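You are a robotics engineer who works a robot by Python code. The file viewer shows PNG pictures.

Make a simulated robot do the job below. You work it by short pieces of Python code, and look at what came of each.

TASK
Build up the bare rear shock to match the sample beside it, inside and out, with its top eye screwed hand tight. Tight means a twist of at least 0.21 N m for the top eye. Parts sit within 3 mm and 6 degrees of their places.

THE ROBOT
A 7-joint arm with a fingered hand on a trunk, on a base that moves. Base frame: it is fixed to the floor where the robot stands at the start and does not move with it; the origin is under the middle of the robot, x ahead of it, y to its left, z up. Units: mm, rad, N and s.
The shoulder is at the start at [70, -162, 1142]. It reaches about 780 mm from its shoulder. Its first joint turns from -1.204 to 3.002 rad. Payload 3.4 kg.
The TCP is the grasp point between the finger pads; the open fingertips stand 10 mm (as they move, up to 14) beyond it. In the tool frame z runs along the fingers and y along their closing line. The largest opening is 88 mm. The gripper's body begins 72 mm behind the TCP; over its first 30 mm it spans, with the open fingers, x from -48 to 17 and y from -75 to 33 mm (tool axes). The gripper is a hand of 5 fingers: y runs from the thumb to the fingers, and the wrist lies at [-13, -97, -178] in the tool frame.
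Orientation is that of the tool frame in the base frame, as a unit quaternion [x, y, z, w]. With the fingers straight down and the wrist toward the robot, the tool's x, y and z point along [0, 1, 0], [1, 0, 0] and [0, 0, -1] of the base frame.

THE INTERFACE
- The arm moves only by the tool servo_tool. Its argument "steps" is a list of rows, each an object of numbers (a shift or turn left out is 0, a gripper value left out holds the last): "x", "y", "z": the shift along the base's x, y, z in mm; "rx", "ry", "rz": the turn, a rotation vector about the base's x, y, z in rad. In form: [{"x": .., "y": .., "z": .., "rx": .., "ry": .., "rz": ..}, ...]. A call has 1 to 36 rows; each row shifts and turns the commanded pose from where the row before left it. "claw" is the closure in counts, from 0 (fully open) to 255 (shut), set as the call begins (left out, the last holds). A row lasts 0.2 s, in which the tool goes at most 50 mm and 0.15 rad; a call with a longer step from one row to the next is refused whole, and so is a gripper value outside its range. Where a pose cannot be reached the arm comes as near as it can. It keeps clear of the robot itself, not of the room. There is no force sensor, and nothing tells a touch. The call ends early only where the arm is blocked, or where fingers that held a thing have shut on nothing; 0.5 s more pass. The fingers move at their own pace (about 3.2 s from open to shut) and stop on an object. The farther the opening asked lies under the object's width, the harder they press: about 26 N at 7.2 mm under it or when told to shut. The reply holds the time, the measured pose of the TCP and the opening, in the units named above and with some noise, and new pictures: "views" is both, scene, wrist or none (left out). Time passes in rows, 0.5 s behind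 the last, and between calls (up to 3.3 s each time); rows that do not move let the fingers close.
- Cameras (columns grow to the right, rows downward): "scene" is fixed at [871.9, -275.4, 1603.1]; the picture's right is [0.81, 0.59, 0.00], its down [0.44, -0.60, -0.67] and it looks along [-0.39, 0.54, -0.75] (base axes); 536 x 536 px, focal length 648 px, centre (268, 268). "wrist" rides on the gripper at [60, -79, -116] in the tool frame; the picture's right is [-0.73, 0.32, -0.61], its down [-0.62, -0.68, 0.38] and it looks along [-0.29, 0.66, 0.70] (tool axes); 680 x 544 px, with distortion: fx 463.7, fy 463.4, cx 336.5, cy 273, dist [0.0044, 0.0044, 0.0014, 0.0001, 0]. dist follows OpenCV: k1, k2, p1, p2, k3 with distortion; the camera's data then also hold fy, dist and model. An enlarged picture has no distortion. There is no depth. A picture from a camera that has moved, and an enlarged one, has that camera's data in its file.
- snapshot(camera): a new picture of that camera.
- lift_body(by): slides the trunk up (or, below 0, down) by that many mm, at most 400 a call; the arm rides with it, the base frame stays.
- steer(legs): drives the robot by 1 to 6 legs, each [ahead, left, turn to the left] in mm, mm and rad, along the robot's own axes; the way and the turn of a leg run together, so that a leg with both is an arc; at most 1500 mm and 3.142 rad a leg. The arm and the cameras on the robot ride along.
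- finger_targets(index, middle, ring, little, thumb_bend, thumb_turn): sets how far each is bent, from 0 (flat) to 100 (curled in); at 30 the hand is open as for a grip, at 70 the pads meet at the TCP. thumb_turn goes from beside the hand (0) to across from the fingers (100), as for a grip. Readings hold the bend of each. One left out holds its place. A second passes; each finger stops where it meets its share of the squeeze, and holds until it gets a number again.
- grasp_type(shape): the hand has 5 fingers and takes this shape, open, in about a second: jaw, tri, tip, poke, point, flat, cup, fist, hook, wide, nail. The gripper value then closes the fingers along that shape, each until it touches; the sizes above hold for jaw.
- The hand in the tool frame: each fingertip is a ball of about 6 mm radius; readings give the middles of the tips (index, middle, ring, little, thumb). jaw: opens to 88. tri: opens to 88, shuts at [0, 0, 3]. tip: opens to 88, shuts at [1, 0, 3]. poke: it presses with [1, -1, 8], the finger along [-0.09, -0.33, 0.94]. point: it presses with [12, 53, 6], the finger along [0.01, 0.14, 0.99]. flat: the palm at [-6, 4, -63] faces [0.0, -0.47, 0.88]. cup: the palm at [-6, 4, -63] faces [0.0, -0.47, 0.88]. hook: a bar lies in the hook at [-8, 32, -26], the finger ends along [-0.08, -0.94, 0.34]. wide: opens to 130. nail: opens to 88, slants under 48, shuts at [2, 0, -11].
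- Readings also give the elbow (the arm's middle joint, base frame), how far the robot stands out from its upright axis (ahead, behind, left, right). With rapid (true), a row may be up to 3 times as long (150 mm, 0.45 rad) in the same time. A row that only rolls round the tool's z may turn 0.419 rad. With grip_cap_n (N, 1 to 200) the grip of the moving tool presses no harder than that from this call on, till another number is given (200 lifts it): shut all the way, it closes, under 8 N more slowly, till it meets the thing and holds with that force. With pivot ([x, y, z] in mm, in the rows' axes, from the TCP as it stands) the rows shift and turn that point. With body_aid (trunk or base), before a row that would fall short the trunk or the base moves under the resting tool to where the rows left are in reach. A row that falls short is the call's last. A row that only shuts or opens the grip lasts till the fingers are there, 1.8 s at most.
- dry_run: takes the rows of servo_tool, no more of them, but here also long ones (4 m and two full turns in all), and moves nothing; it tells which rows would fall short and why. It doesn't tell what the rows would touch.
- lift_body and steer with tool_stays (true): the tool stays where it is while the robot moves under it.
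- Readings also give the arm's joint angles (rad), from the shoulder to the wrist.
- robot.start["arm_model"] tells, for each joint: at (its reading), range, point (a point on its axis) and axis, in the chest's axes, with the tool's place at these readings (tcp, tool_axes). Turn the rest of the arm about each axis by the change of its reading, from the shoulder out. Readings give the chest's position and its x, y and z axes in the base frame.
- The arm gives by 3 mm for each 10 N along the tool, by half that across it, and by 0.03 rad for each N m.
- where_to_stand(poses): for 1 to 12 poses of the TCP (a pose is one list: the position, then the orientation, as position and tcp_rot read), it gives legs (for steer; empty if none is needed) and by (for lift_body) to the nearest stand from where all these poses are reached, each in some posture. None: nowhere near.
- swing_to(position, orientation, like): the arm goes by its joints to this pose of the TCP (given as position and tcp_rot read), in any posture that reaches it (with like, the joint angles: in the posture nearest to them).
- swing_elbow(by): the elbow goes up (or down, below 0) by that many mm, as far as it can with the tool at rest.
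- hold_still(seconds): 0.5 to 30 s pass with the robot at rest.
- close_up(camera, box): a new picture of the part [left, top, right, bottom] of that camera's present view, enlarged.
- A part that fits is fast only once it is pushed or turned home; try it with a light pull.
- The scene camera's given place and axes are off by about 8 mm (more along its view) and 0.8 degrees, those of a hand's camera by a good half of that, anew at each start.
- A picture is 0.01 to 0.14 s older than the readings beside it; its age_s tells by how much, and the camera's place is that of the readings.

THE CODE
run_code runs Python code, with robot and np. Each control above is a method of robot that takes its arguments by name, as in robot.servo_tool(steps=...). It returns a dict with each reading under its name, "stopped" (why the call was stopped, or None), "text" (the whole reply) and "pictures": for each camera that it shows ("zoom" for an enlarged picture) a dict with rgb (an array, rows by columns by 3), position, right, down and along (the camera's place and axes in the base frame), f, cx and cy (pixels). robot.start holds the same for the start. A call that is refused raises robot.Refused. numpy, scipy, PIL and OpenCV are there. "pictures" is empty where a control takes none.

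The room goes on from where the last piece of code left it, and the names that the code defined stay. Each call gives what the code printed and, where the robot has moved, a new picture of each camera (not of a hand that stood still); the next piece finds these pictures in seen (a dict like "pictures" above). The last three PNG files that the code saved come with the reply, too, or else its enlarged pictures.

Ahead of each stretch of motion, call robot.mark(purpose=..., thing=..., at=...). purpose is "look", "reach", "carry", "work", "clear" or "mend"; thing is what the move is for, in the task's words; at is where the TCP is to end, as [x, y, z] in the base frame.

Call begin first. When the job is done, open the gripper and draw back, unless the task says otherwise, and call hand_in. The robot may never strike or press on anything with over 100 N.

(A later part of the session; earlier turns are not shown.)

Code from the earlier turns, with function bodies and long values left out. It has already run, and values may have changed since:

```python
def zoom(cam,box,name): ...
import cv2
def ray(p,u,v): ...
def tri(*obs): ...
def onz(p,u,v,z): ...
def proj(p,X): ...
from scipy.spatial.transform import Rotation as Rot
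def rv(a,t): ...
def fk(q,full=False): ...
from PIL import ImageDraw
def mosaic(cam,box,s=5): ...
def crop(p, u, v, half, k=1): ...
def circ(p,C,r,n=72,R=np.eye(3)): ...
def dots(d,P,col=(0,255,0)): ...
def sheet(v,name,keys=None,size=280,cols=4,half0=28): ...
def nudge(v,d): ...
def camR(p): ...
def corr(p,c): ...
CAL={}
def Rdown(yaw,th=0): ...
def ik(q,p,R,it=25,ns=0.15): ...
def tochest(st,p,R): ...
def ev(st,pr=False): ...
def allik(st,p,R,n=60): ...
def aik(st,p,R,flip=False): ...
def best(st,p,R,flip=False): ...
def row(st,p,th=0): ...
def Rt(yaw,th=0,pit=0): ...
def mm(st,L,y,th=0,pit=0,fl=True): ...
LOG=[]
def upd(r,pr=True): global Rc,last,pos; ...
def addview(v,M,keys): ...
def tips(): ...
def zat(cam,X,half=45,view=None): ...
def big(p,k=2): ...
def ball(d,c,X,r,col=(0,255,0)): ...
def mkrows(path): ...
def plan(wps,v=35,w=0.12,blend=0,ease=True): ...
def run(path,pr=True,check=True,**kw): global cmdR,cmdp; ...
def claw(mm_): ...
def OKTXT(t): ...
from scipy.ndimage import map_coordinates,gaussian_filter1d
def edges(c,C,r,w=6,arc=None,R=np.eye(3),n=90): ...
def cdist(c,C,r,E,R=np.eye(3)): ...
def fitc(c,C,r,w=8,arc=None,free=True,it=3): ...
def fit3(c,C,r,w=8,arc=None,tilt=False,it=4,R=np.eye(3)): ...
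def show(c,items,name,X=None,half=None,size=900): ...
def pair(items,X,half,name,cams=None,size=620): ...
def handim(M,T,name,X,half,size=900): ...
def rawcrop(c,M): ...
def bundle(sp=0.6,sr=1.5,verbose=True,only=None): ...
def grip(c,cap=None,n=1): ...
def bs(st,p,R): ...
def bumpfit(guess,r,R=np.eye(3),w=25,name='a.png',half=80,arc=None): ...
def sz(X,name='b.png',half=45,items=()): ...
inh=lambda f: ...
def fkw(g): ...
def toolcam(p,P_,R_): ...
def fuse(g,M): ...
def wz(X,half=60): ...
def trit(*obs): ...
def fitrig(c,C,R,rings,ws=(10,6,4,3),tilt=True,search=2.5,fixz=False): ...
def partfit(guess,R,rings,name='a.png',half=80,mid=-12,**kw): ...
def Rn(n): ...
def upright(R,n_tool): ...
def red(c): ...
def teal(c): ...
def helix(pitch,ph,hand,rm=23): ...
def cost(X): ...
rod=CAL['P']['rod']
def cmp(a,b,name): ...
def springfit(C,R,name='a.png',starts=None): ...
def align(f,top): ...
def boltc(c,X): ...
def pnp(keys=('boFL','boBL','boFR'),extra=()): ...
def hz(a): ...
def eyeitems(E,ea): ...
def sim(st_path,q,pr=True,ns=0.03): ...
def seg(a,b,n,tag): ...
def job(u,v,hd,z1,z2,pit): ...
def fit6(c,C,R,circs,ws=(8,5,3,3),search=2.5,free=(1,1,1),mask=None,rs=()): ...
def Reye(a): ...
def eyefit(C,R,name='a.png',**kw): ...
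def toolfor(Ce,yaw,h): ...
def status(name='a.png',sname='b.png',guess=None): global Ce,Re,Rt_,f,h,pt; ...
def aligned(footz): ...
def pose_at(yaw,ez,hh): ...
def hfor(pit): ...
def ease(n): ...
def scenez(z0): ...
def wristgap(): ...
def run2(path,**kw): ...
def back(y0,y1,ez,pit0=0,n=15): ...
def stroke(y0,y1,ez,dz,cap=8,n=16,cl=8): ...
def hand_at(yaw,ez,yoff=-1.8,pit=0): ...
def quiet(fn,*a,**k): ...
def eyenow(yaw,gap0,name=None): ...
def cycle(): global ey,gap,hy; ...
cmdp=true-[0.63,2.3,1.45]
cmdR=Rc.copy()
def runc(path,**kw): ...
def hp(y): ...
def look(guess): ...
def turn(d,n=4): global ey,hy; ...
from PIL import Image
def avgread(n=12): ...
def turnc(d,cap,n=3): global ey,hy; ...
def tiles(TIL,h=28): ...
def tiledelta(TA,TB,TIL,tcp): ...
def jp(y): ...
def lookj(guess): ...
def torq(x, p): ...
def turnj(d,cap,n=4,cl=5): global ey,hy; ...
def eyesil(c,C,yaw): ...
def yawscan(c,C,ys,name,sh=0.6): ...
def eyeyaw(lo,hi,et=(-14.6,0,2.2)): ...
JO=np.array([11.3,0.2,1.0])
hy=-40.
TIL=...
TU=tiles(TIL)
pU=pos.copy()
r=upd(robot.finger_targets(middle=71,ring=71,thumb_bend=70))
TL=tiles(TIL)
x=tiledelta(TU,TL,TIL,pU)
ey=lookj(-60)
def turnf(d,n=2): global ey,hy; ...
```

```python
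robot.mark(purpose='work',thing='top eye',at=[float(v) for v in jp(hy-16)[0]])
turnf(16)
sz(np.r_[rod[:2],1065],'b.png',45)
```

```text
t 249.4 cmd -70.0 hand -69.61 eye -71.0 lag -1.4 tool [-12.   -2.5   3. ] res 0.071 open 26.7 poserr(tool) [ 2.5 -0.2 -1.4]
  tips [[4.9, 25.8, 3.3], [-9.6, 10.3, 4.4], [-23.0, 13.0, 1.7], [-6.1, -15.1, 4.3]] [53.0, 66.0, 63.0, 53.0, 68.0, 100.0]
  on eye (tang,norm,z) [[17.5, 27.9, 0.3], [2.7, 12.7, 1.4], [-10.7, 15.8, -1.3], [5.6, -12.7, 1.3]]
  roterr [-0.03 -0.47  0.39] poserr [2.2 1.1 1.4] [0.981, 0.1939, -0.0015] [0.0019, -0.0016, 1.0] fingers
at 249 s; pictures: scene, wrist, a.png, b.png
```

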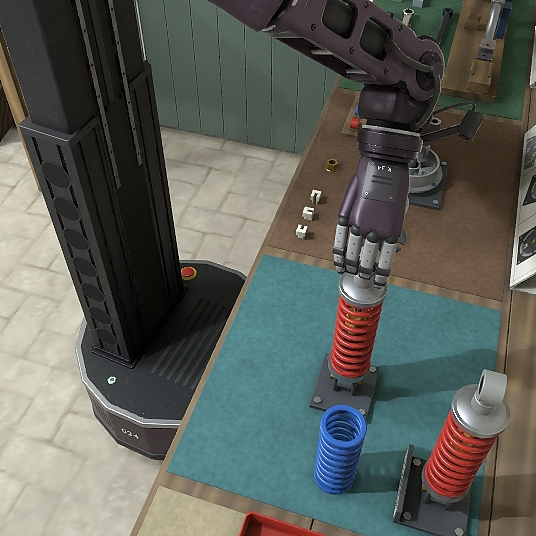

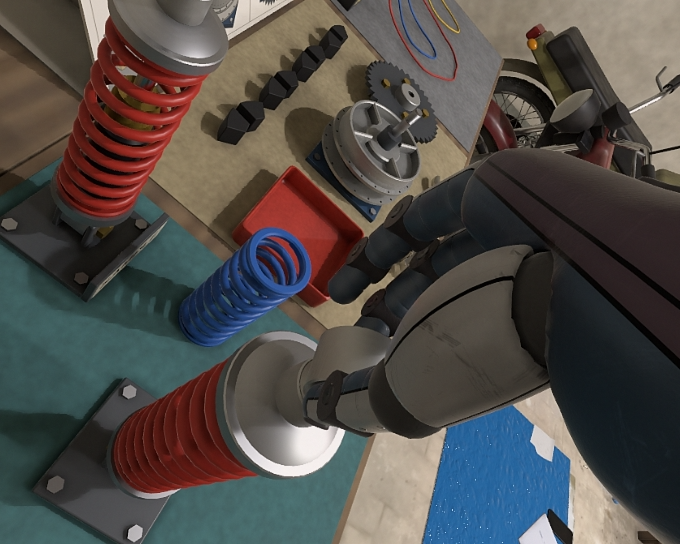

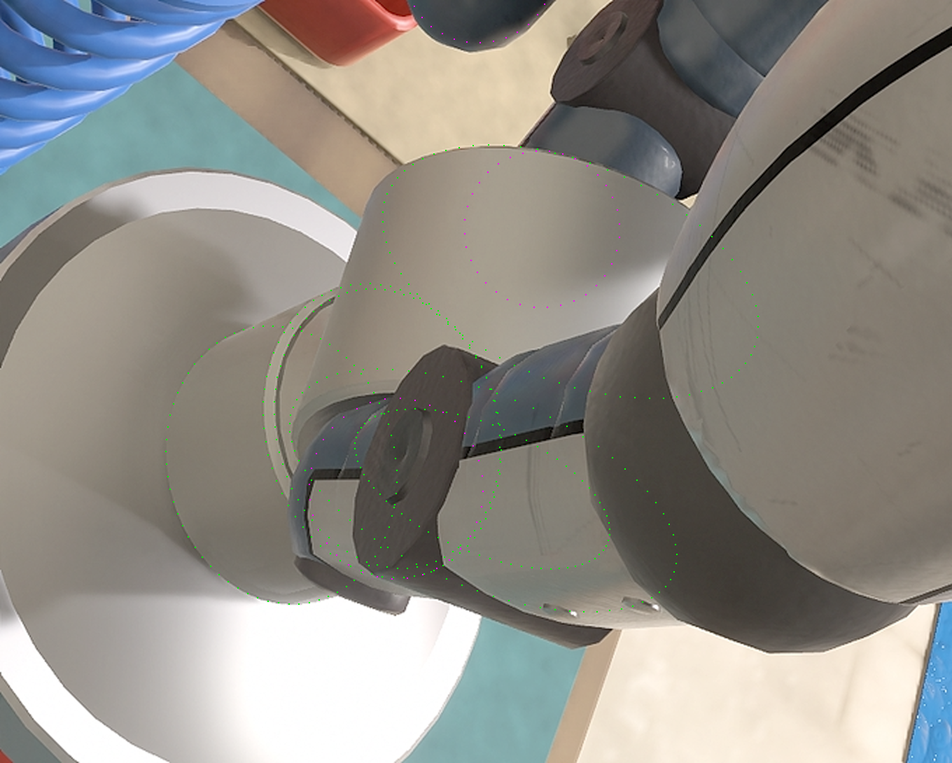

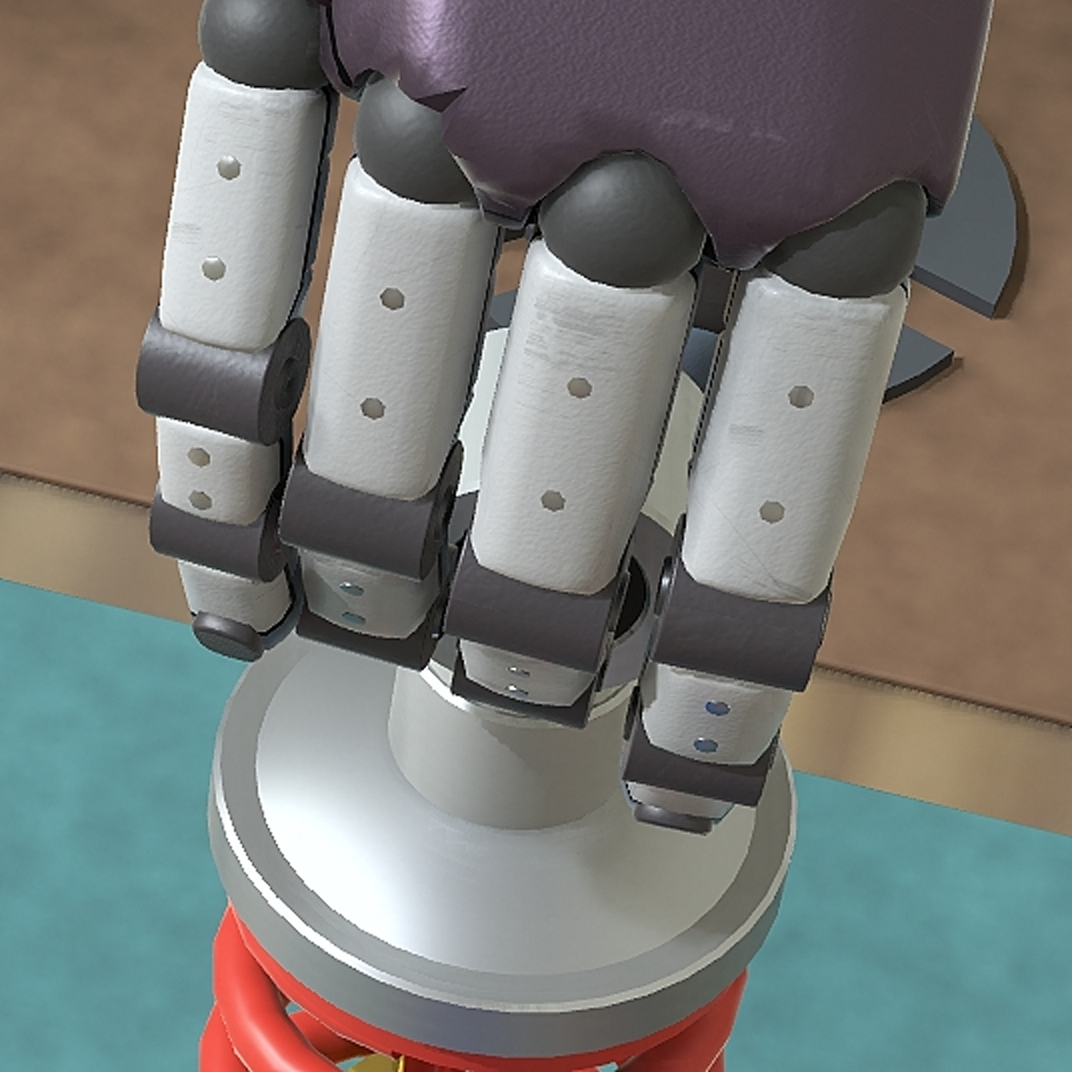

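```python
def lineyaw(guess,et=(-12.3,-2,2.8),name='a.png'):
    C=pos+Rc@np.array(et);c=quiet(wz,C,85);img=cv2.GaussianBlur(c['rgb'].astype(np.float32),(0,0),1.0)
    gx=cv2.Sobel(img,-1,1,0)/8;gy=cv2.Sobel(img,-1,0,1)/8;best=(-1,)
    s=np.linspace(-7.5,7.5,60)
    for y in np.arange(guess-14,guess+14.1,0.2):
        a=hz(y);v=C-c['position'];n=np.cross(a,v);n/=np.linalg.norm(n)
        if n@Rc[:,0]<0:n=-n
        P=proj(c,C+15*n+s[:,None]*a);T=P[-1]-P[0];T/=np.linalg.norm(T);N=np.array([T[1],-T[0]])
        o=np.arange(-25,25.1,0.25);Q=P[None]+o[:,None,None]*N
        g=np.stack([map_coordinates(gx[...,k]*N[0]+gy[...,k]*N[1],[Q[...,1],Q[...,0]],order=1) for k in range(3)],-1)
        sc=np.sqrt(np.linalg.norm(g,axis=-1)).sum(1)
        if sc.max()>best[0]:best=(sc.max(),y,Q[sc.argmax()])
    I=Image.fromarray((255*(c['rgb']/255.)**0.75).astype(np.uint8));d=ImageDraw.Draw(I)
    for u,v in best[2][::4]:d.ellipse([u-1,v-1,u+1,v+1],fill=(0,255,0))
    I.save(name);print('line yaw',round(best[1],1),'score',round(best[0]));return float(best[1])
print(hz(0),hz(90))
ey=lineyaw(-65)
```

```text
[1. 0. 0.] [0. 1. 0.]
line yaw -63.6 score 225
at 249 s; pictures: a.png
```

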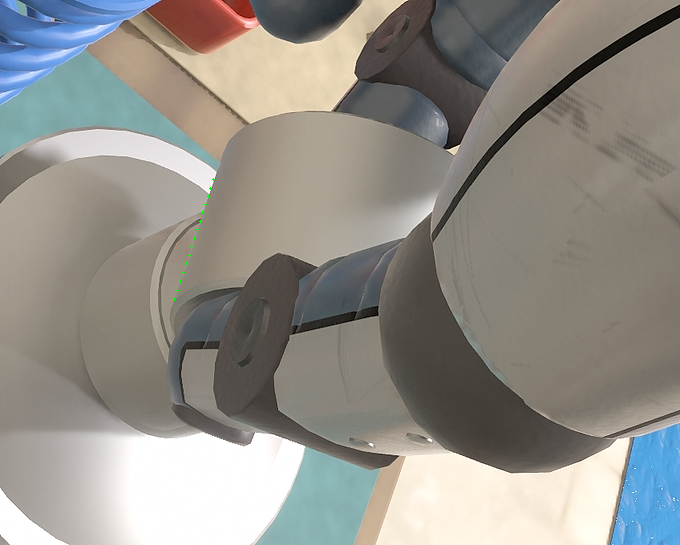

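```python
def turng(d,dx=0,n=2,**kw):
    global hy,ey,JO
    path=[]
    for i in range(n):
        p,R=hp(hy-d*(i+1)/n);path.append((p+R@(JO+[dx*(i+1)/n,0,0]),R))
    robot.mark(purpose='work',thing='top eye',at=[float(v) for v in path[-1][0]])
    quiet(runc,path,**kw);hy-=d;JO=JO+[dx,0,0];ey=lineyaw(ey-d*0.5)
    print('t',last['clock'],'hand',hy,'lag',round(ey-hy,1),'roterr',np.degrees(Rot.from_matrix(Rc@cmdR.T).as_rotvec()).round(2),'poserr',(pos-cmdp).round(1),last['chest axes'][0],last['chest axes'][2])
    print([last['fingertips'][i] for i in(1,2,4)],last['bend'])
turng(14,-2,grip_cap_n=200)
sz(np.r_[rod[:2],1065],'b.png',45)
```

```text
line yaw -75.8 score 197
t 250.3 hand -84.0 lag 8.2 roterr [ 0.37 -0.55  0.88] poserr [3.3 1.8 0.8] [0.981, 0.1939, -0.0017] [0.002, -0.0013, 1.0]
[[-9.8, 11.7, 4.1], [-23.0, 14.0, 2.5], [-4.5, -14.7, 3.8]] [53.0, 65.0, 62.0, 53.0, 70.0, 100.0]
at 250 s; pictures: scene, wrist, a.png, b.png
```

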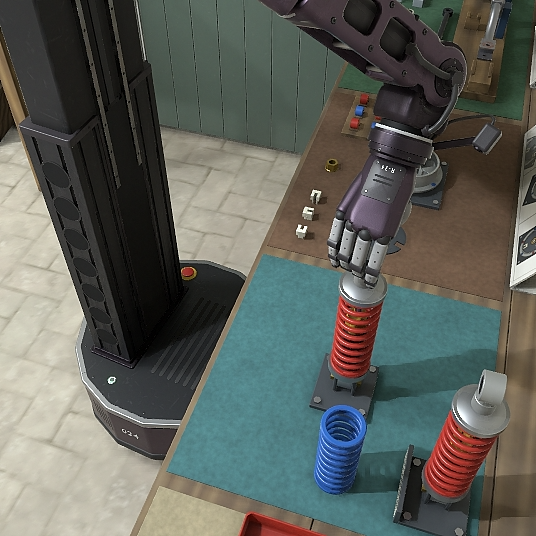

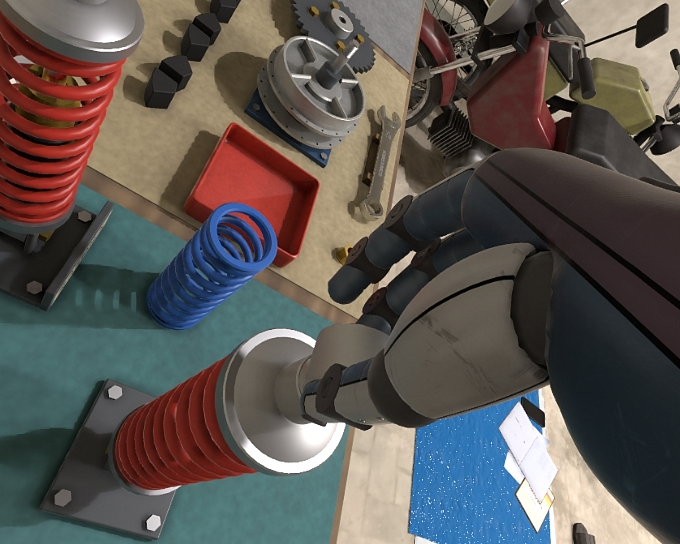

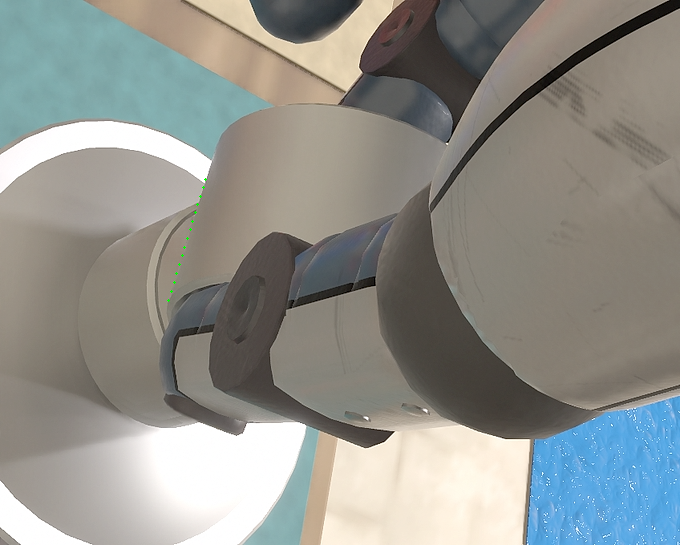

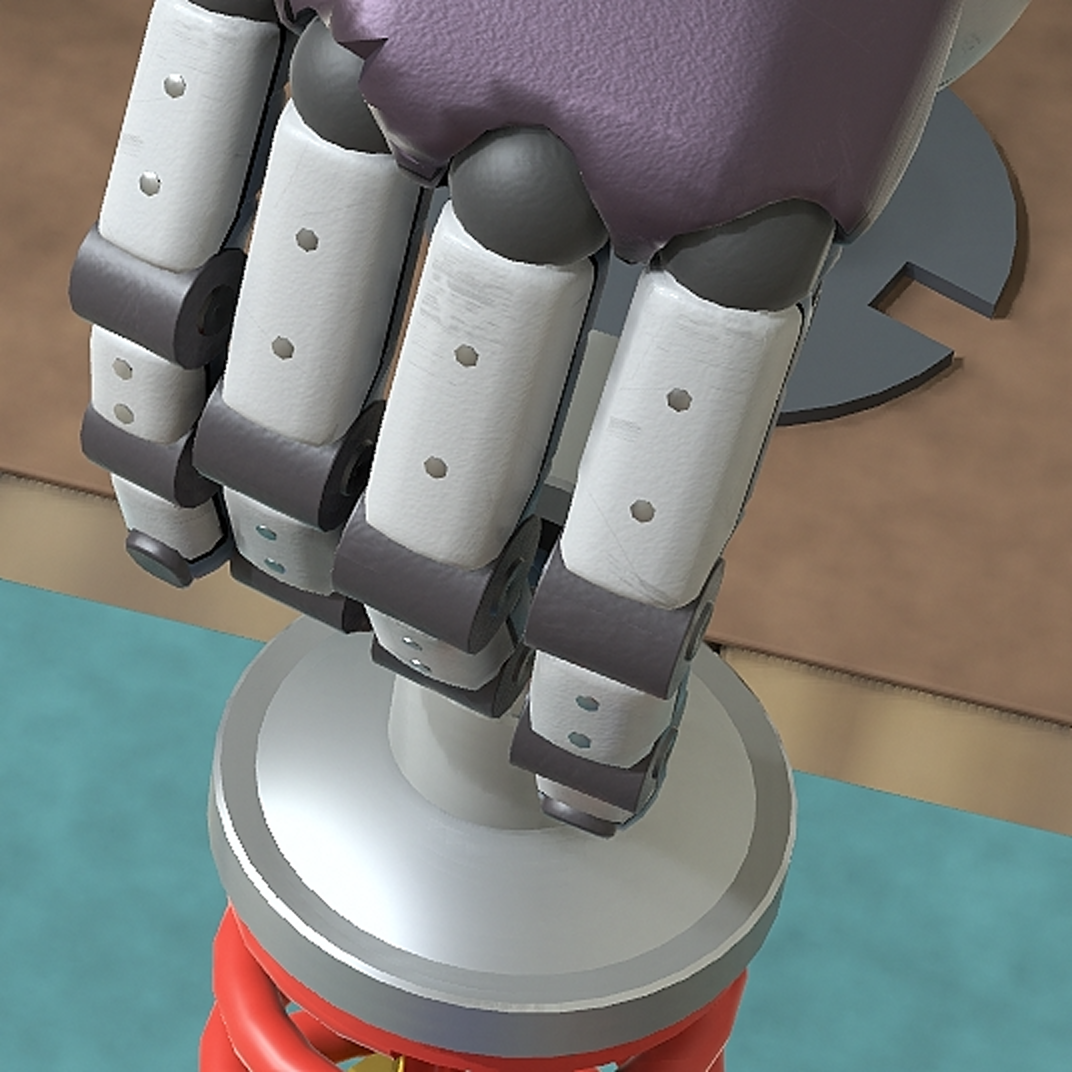

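```python
TIL={'bolt1':(114,392,812),'bolt2':(62,497,812),'bolt3':(150,514,812),'sb1':(84,216,812),'sb2':(38,286,812),'spanner':(380,140,805),'blocks':(170,75,815),'gear':(320,90,850),'tray':(230,145,830),
     'papers':(525,450,0),'tarp':(450,490,0),'tarp2':(485,512,0),'bike':(440,90,150),'bike2':(620,90,600),'mat':(300,512,802)}
T1=tiles(TIL)
r=upd(robot.hold_still(seconds=0.5))
TA=tiles(TIL);pA=pos.copy();RA=Rc.copy()
tiledelta(T1,TA,TIL,pA)
ey=lineyaw(ey)
print('roterr',np.degrees(Rot.from_matrix(Rc@cmdR.T).as_rotvec()).round(2),'poserr',(pos-cmdp).round(1),last['chest axes'][0],last['chest axes'][2],[last['fingertips'][i] for i in(1,2,4)],last['bend'])
```

```text
t 250.8 pos [ 692.7  185.1 1072.8] rot [0.998, 0.059, 0.005, -0.002] gap 25.6 stopped None 
  q [1.545, 0.607, -2.265, 1.353, 1.267, -1.377, 2.553] chest [126.8, 387.3, 1439.8] base [124.4, 392.6, 0.194]
shift mm [-1.19 -0.18  0.24] rot deg [-0.053  0.027 -0.072] res {'bolt1': np.float64(0.1), 'bolt2': np.float64(0.1), 'bolt3': np.float64(0.0), 'sb1': np.float64(0.4), 'sb2': np.float64(0.6), 'spanner': np.float64(0.2), 'blocks': np.float64(0.7), 'gear': np.float64(0.5), 'tray': np.float64(0.2), 'papers': np.float64(0.3), 'tarp': np.float64(0.1), 'tarp2': np.float64(0.2), 'bike': np.float64(0.4), 'bike2': np.float64(0.6), 'mat': np.float64(0.3)}
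line yaw -76.4 score 199
roterr [ 0.26 -0.56  0.77] poserr [1.3 1.7 2.4] [0.981, 0.1939, -0.0009] [0.0012, -0.0014, 1.0] [[-9.8, 11.7, 4.1], [-23.8, 13.2, 1.8], [-4.1, -14.8, 4.5]] [53.0, 65.0, 62.0, 53.0, 70.0, 100.0]
at 251 s; pictures: scene, wrist, a.png
```

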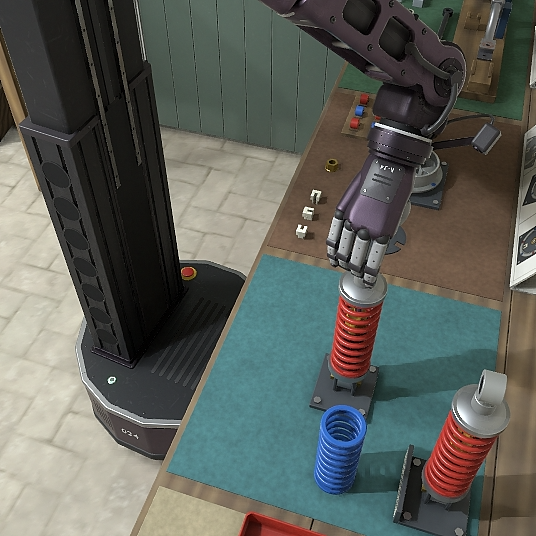

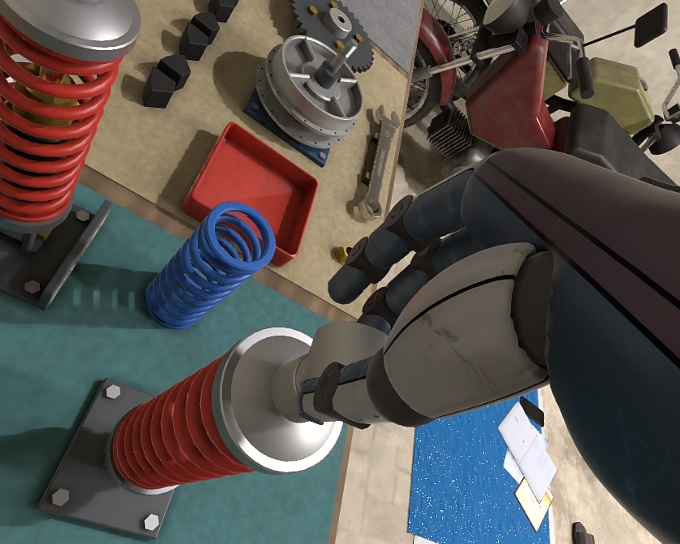

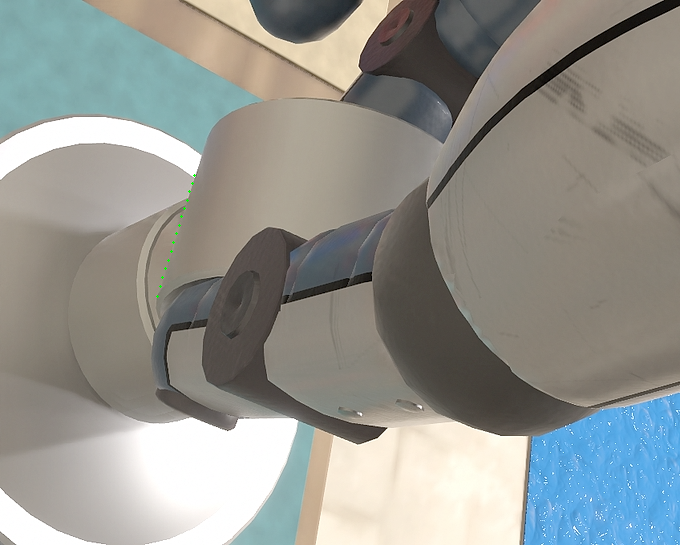

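```python
SZA=zat('scene',np.r_[rod[:2],1035],45)
robot.mark(purpose='clear',thing='top eye',at=[float(v) for v in cmdp])
grip(claw(56))
TB=tiles(TIL)
x=tiledelta(TA,TB,TIL,pA)
print('readings',(pos-pA).round(1),np.degrees(Rot.from_matrix(Rc@RA.T).as_rotvec()).round(2),last['chest axes'][2])
print(torq(-x,np.r_[rod[:2],0]+Rc@[11,1,0]),'shift tool',(Rc.T@x[:3]).round(2))
ey=lookj(-75);lineyaw(-75,name='c.png')
sz(np.r_[rod[:2],1065],'b.png',45)
```

```text
t 252.3 pos [ 693.3  185.1 1068.1] rot [0.999, 0.053, 0.003, -0.001] gap 54.5 stopped None 
  q [1.539, 0.606, -2.262, 1.346, 1.274, -1.377, 2.559] chest [127.0, 387.2, 1439.7] base [124.4, 392.6, 0.194]
  tips [[4.3, 34.2, 3.3], [-9.8, 33.8, 2.9], [-22.6, 35.1, 0.7], [-36.3, 36.1, -11.4], [-0.5, -35.6, 2.3]] [45.0, 44.0, 44.0, 44.0, 45.0, 100.0]
skip tarp 0.4720092
skip mat 0.825532
shift mm [-1.1   0.03 -2.13] rot deg [ 0.095  0.125 -0.662] res {'bolt1': np.float64(0.6), 'bolt2': np.float64(0.5), 'bolt3': np.float64(0.7), 'sb1': np.float64(0.4), 'sb2': np.float64(1.4), 'spanner': np.float64(0.6), 'blocks': np.float64(0.9), 'gear': np.float64(0.3), 'tray': np.float64(1.6), 'papers': np.float64(1.4), 'tarp2': np.float64(1.0), 'bike': np.float64(0.2), 'bike2': np.float64(1.3)}
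readings [ 0.6  0.  -4.7] [-0.12  0.22 -0.69] [0.0014, -0.0015, 1.0]
(np.float64(0.3811570141629032), np.float64(0.3849183643206485), array([-7.4,  0.2, -7.1])) shift tool [-1.11 -0.15  2.12]
t 252.3 cmd -84.0 hand -83.93 eye -74.9 lag 9.0 tool [-8.4 -1.6  0.3] res 0.025 open 54.5 poserr(tool) [ 2.  -1.4  2.3]
  tips [[4.3, 34.2, 3.3], [-9.8, 33.8, 2.9], [-22.6, 35.1, 0.7], [-0.5, -35.6, 2.3]] [45.0, 44.0, 44.0, 44.0, 45.0, 100.0]
  on eye (tang,norm,z) [[6.9, 37.3, 3.0], [-6.9, 34.7, 2.6], [-19.8, 34.0, 0.4], [13.1, -32.4, 2.0]]
line yaw -75.4 score 162
at 252 s; pictures: scene, wrist, a.png, c.png, b.png
```

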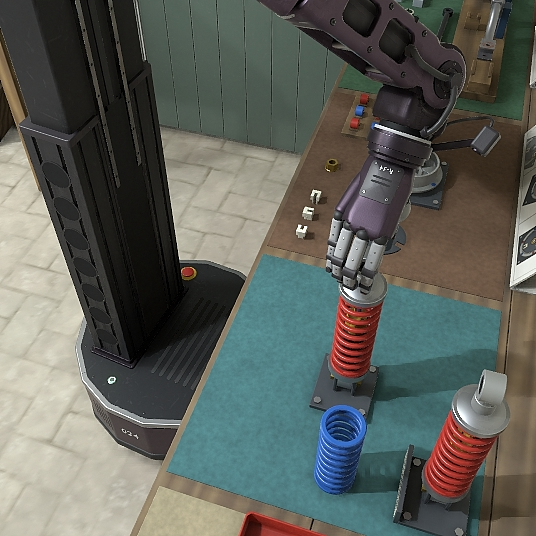

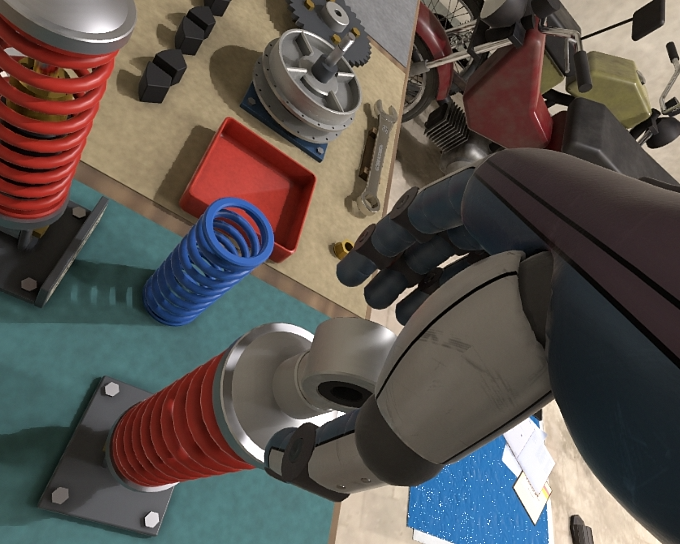

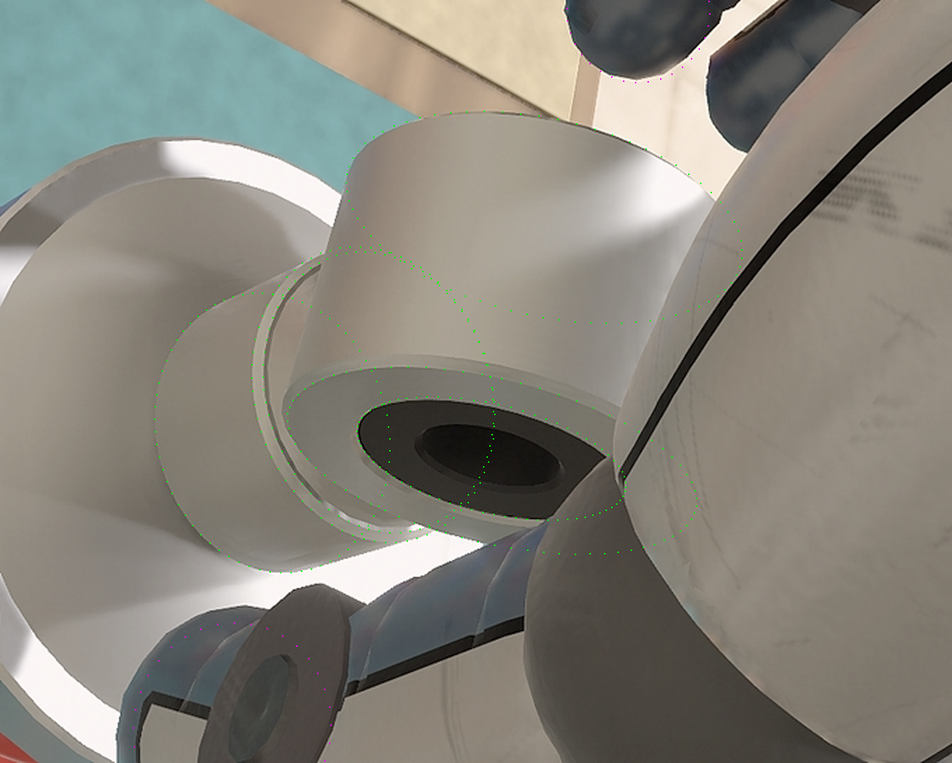

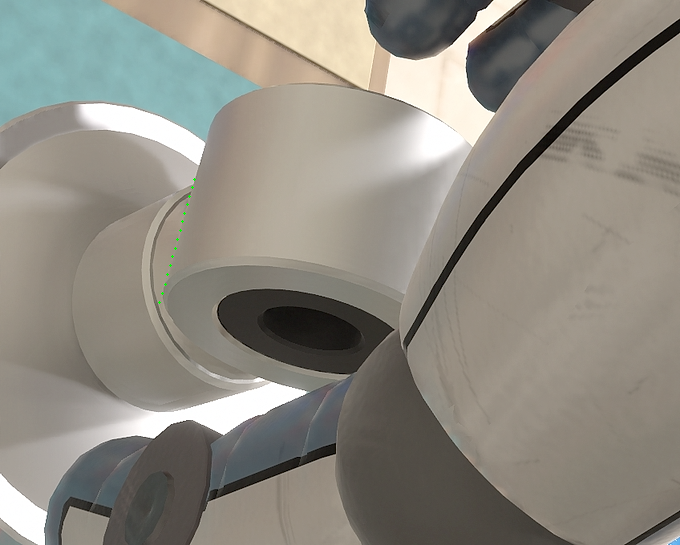

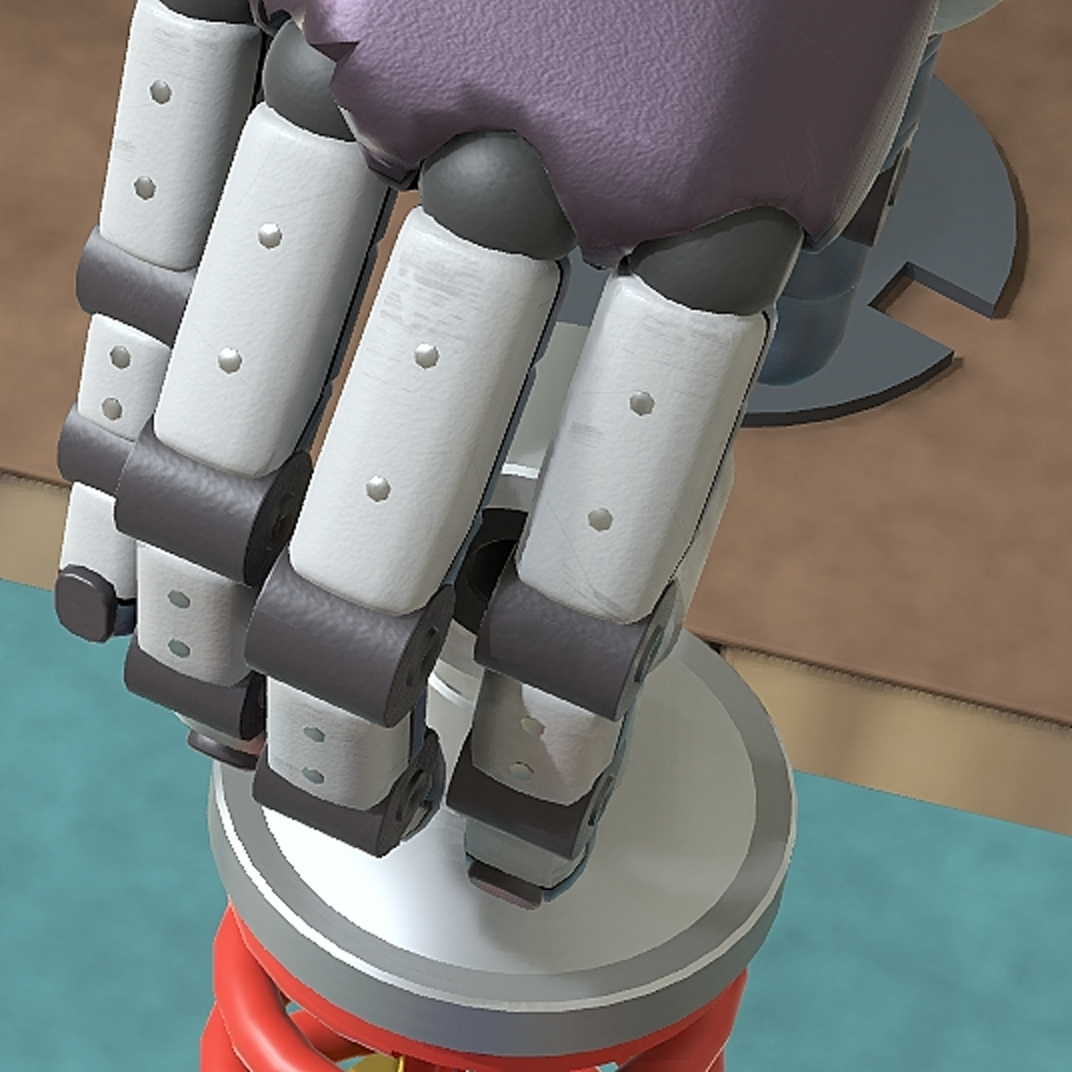

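```python
pe=np.array([590.,215.,1150.])
robot.mark(purpose='clear',thing='top eye',at=[float(v) for v in pe])
path=plan([(cmdp+[0,0,55],Rt(-72,0,0)),(pe,Rt(-30,0,0))],v=20,w=0.11,blend=1)
print([p.round(0).tolist() for p,R in path])
r=runc(path,claw=0)
print(r['text'])
```

```text
[[691.0, 183.0, 1079.0], [691.0, 183.0, 1091.0], [691.0, 184.0, 1108.0], [687.0, 185.0, 1122.0], [676.0, 188.0, 1129.0], [662.0, 193.0, 1133.0], [647.0, 197.0, 1136.0], [633.0, 202.0, 1140.0], [619.0, 206.0, 1143.0], [606.0, 210.0, 1146.0], [596.0, 213.0, 1148.0], [590.0, 215.0, 1150.0]]
t 255.1 pos [ 589.2  215.8 1150.9] rot [0.866, 0.499, 0.003, -0.002] gap 86.2 stopped None 
  q [1.906, 0.955, -2.468, 2.276, 0.709, -1.346, 2.285] chest [126.6, 386.8, 1438.0] base [124.4, 392.6, 0.194]
  err [-0.8  0.8  0.9] [ 0.37 -0.18 -0.1 ]
clock: 255.1
position: [589.2, 215.8, 1150.9]
tcp_rot: [0.866, 0.499, 0.003, -0.002]
finger_gap: 86.2
shape: jaw
bend: [31.0, 30.0, 30.0, 30.0, 30.0, 97.0]
fingertips: [[5.2, 48.7, 1.7], [-9.4, 49.7, 2.8], [-23.2, 50.8, 0.0], [-36.9, 47.5, -15.9], [-0.3, -49.5, 1.9]]
joint angles: [1.906, 0.955, -2.468, 2.276, 0.709, -1.346, 2.285]
elbow: [458.7, 44.8, 1481.8]
joints allow a turn about the tool's z of: [1.047, -1.222]
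trunk travel left (down, up): [-926.0, 14.0]
robot x, y, heading: [124.4, 392.6, 0.194]
stands out: [471.0, 261.0, 261.0, 480.0]
chest position: [126.6, 386.8, 1438.0]
chest axes: [[0.981, 0.194, -0.0004], [-0.194, 0.981, 0.0019], [0.0008, -0.0017, 1.0]]
at 255 s; pictures: scene, wrist
```

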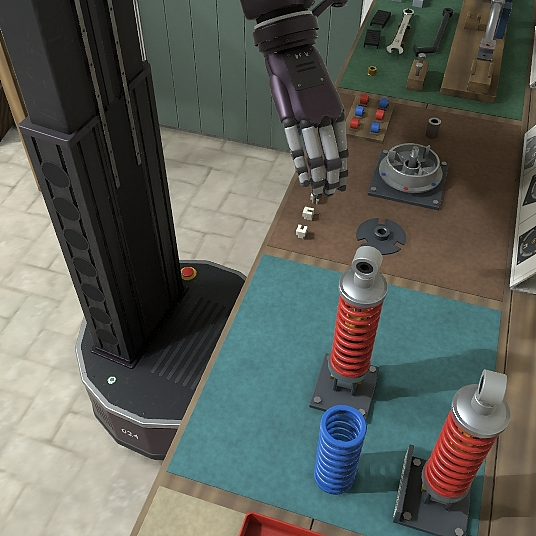

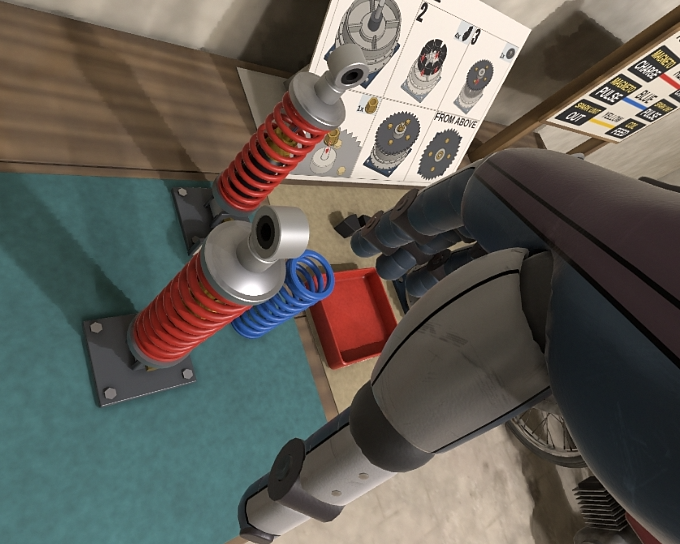

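```python
a=robot.close_up(camera='scene',box=[305,235,415,385])['pictures']['zoom']['rgb'];b=robot.close_up(camera='scene',box=[405,360,530,520])['pictures']['zoom']['rgb']
Image.fromarray(np.hstack([a,b])).save('a.png')
a=robot.close_up(camera='wrist',box=[110,195,320,380])['pictures']['zoom']['rgb'];b=robot.close_up(camera='wrist',box=[195,35,385,235])['pictures']['zoom']['rgb']
Image.fromarray(np.hstack([a,b])).save('b.png')
s1=robot.snapshot(camera='scene')['pictures']['scene']['rgb']
Image.fromarray(np.hstack([robot.start['pictures']['scene']['rgb'],s1])).resize((1608,804),Image.LANCZOS).save('c.png')
print('gap',scenez(1069.1))
C=np.r_[rod[:2],1069.0];yawscan(corr(zat('scene',C,45),CAL['S']),C,np.arange(-85,-64.9,1),'/tmp/d.jpg',0.3)
```

```text
gap [(np.float64(-0.05), np.float64(0.1), 0.05, 84)]
best yaw -75.0 shift mm [ 0.   -0.18] scores [(-85, 840), (-82, 1120), (-79, 1384), (-76, 1831), (-73, 1604), (-70, 1138), (-67, 898)]
at 255 s; pictures: a.png, b.png, c.png
```

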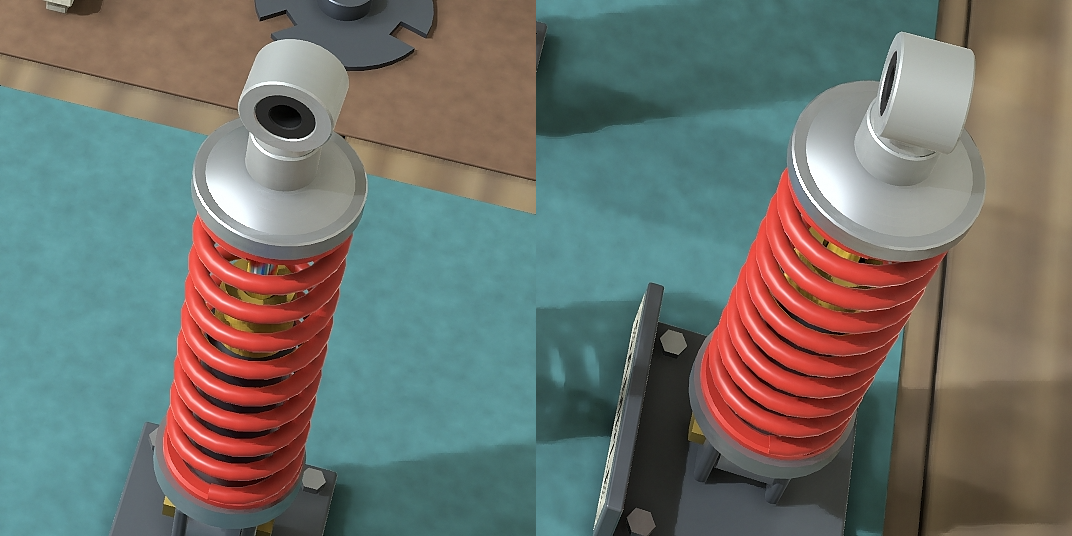

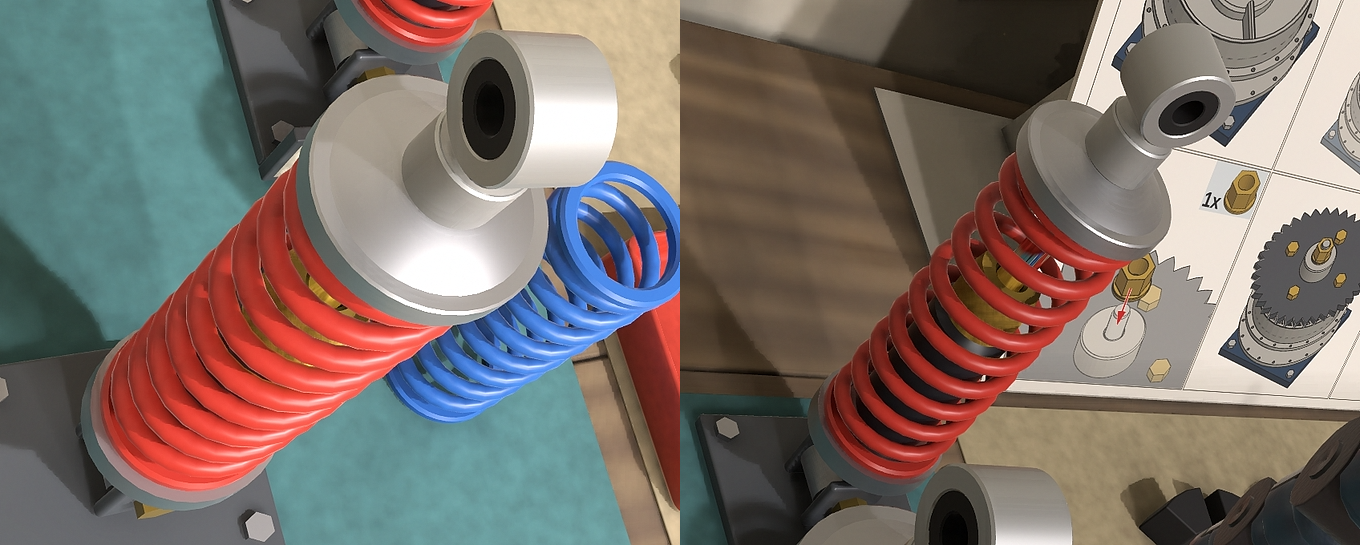

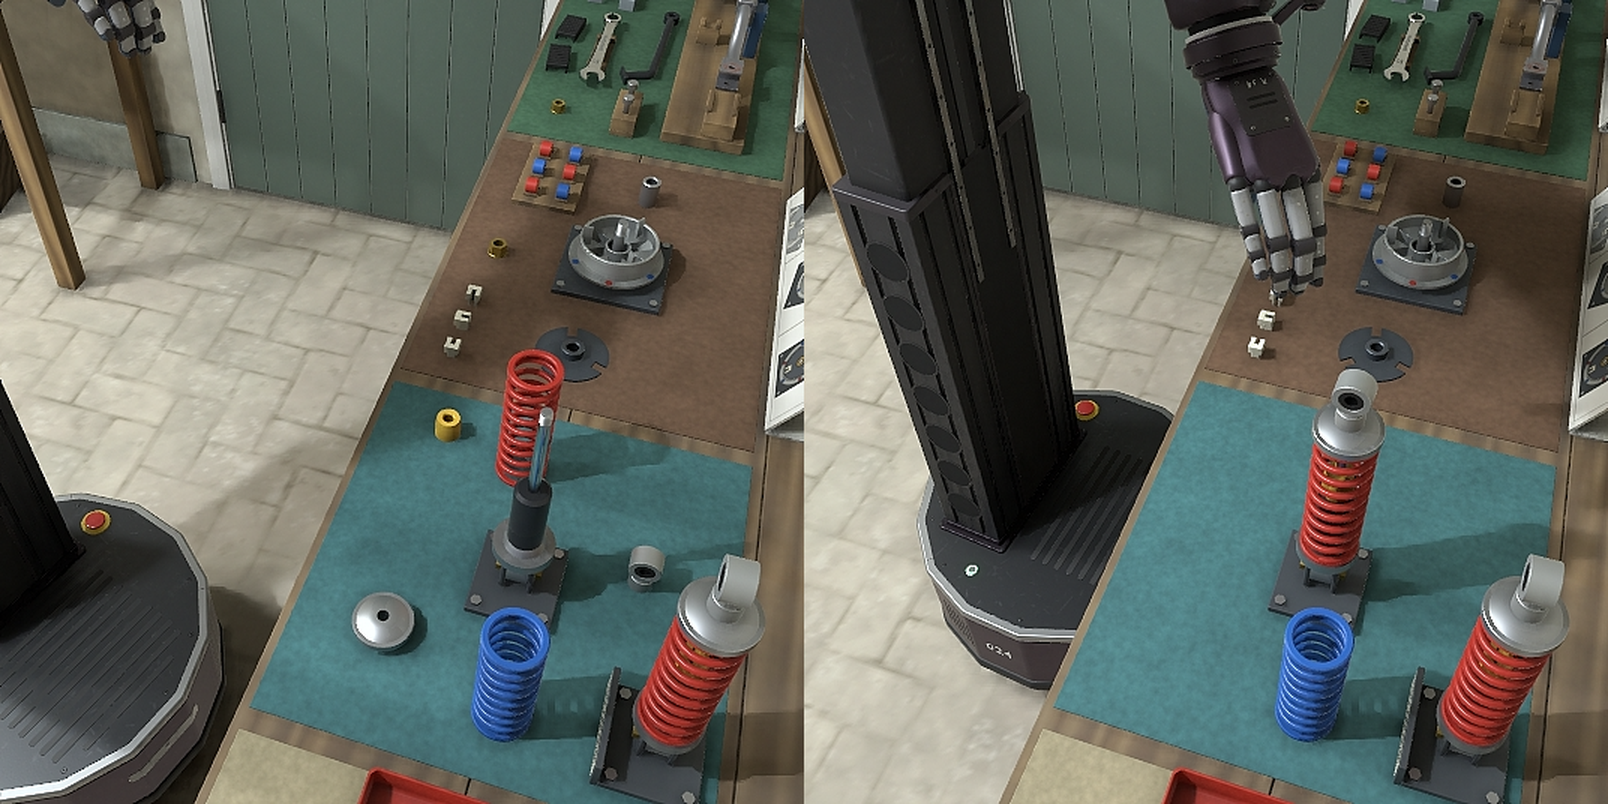

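Request:
hand_in()

```text
Handed in.
```

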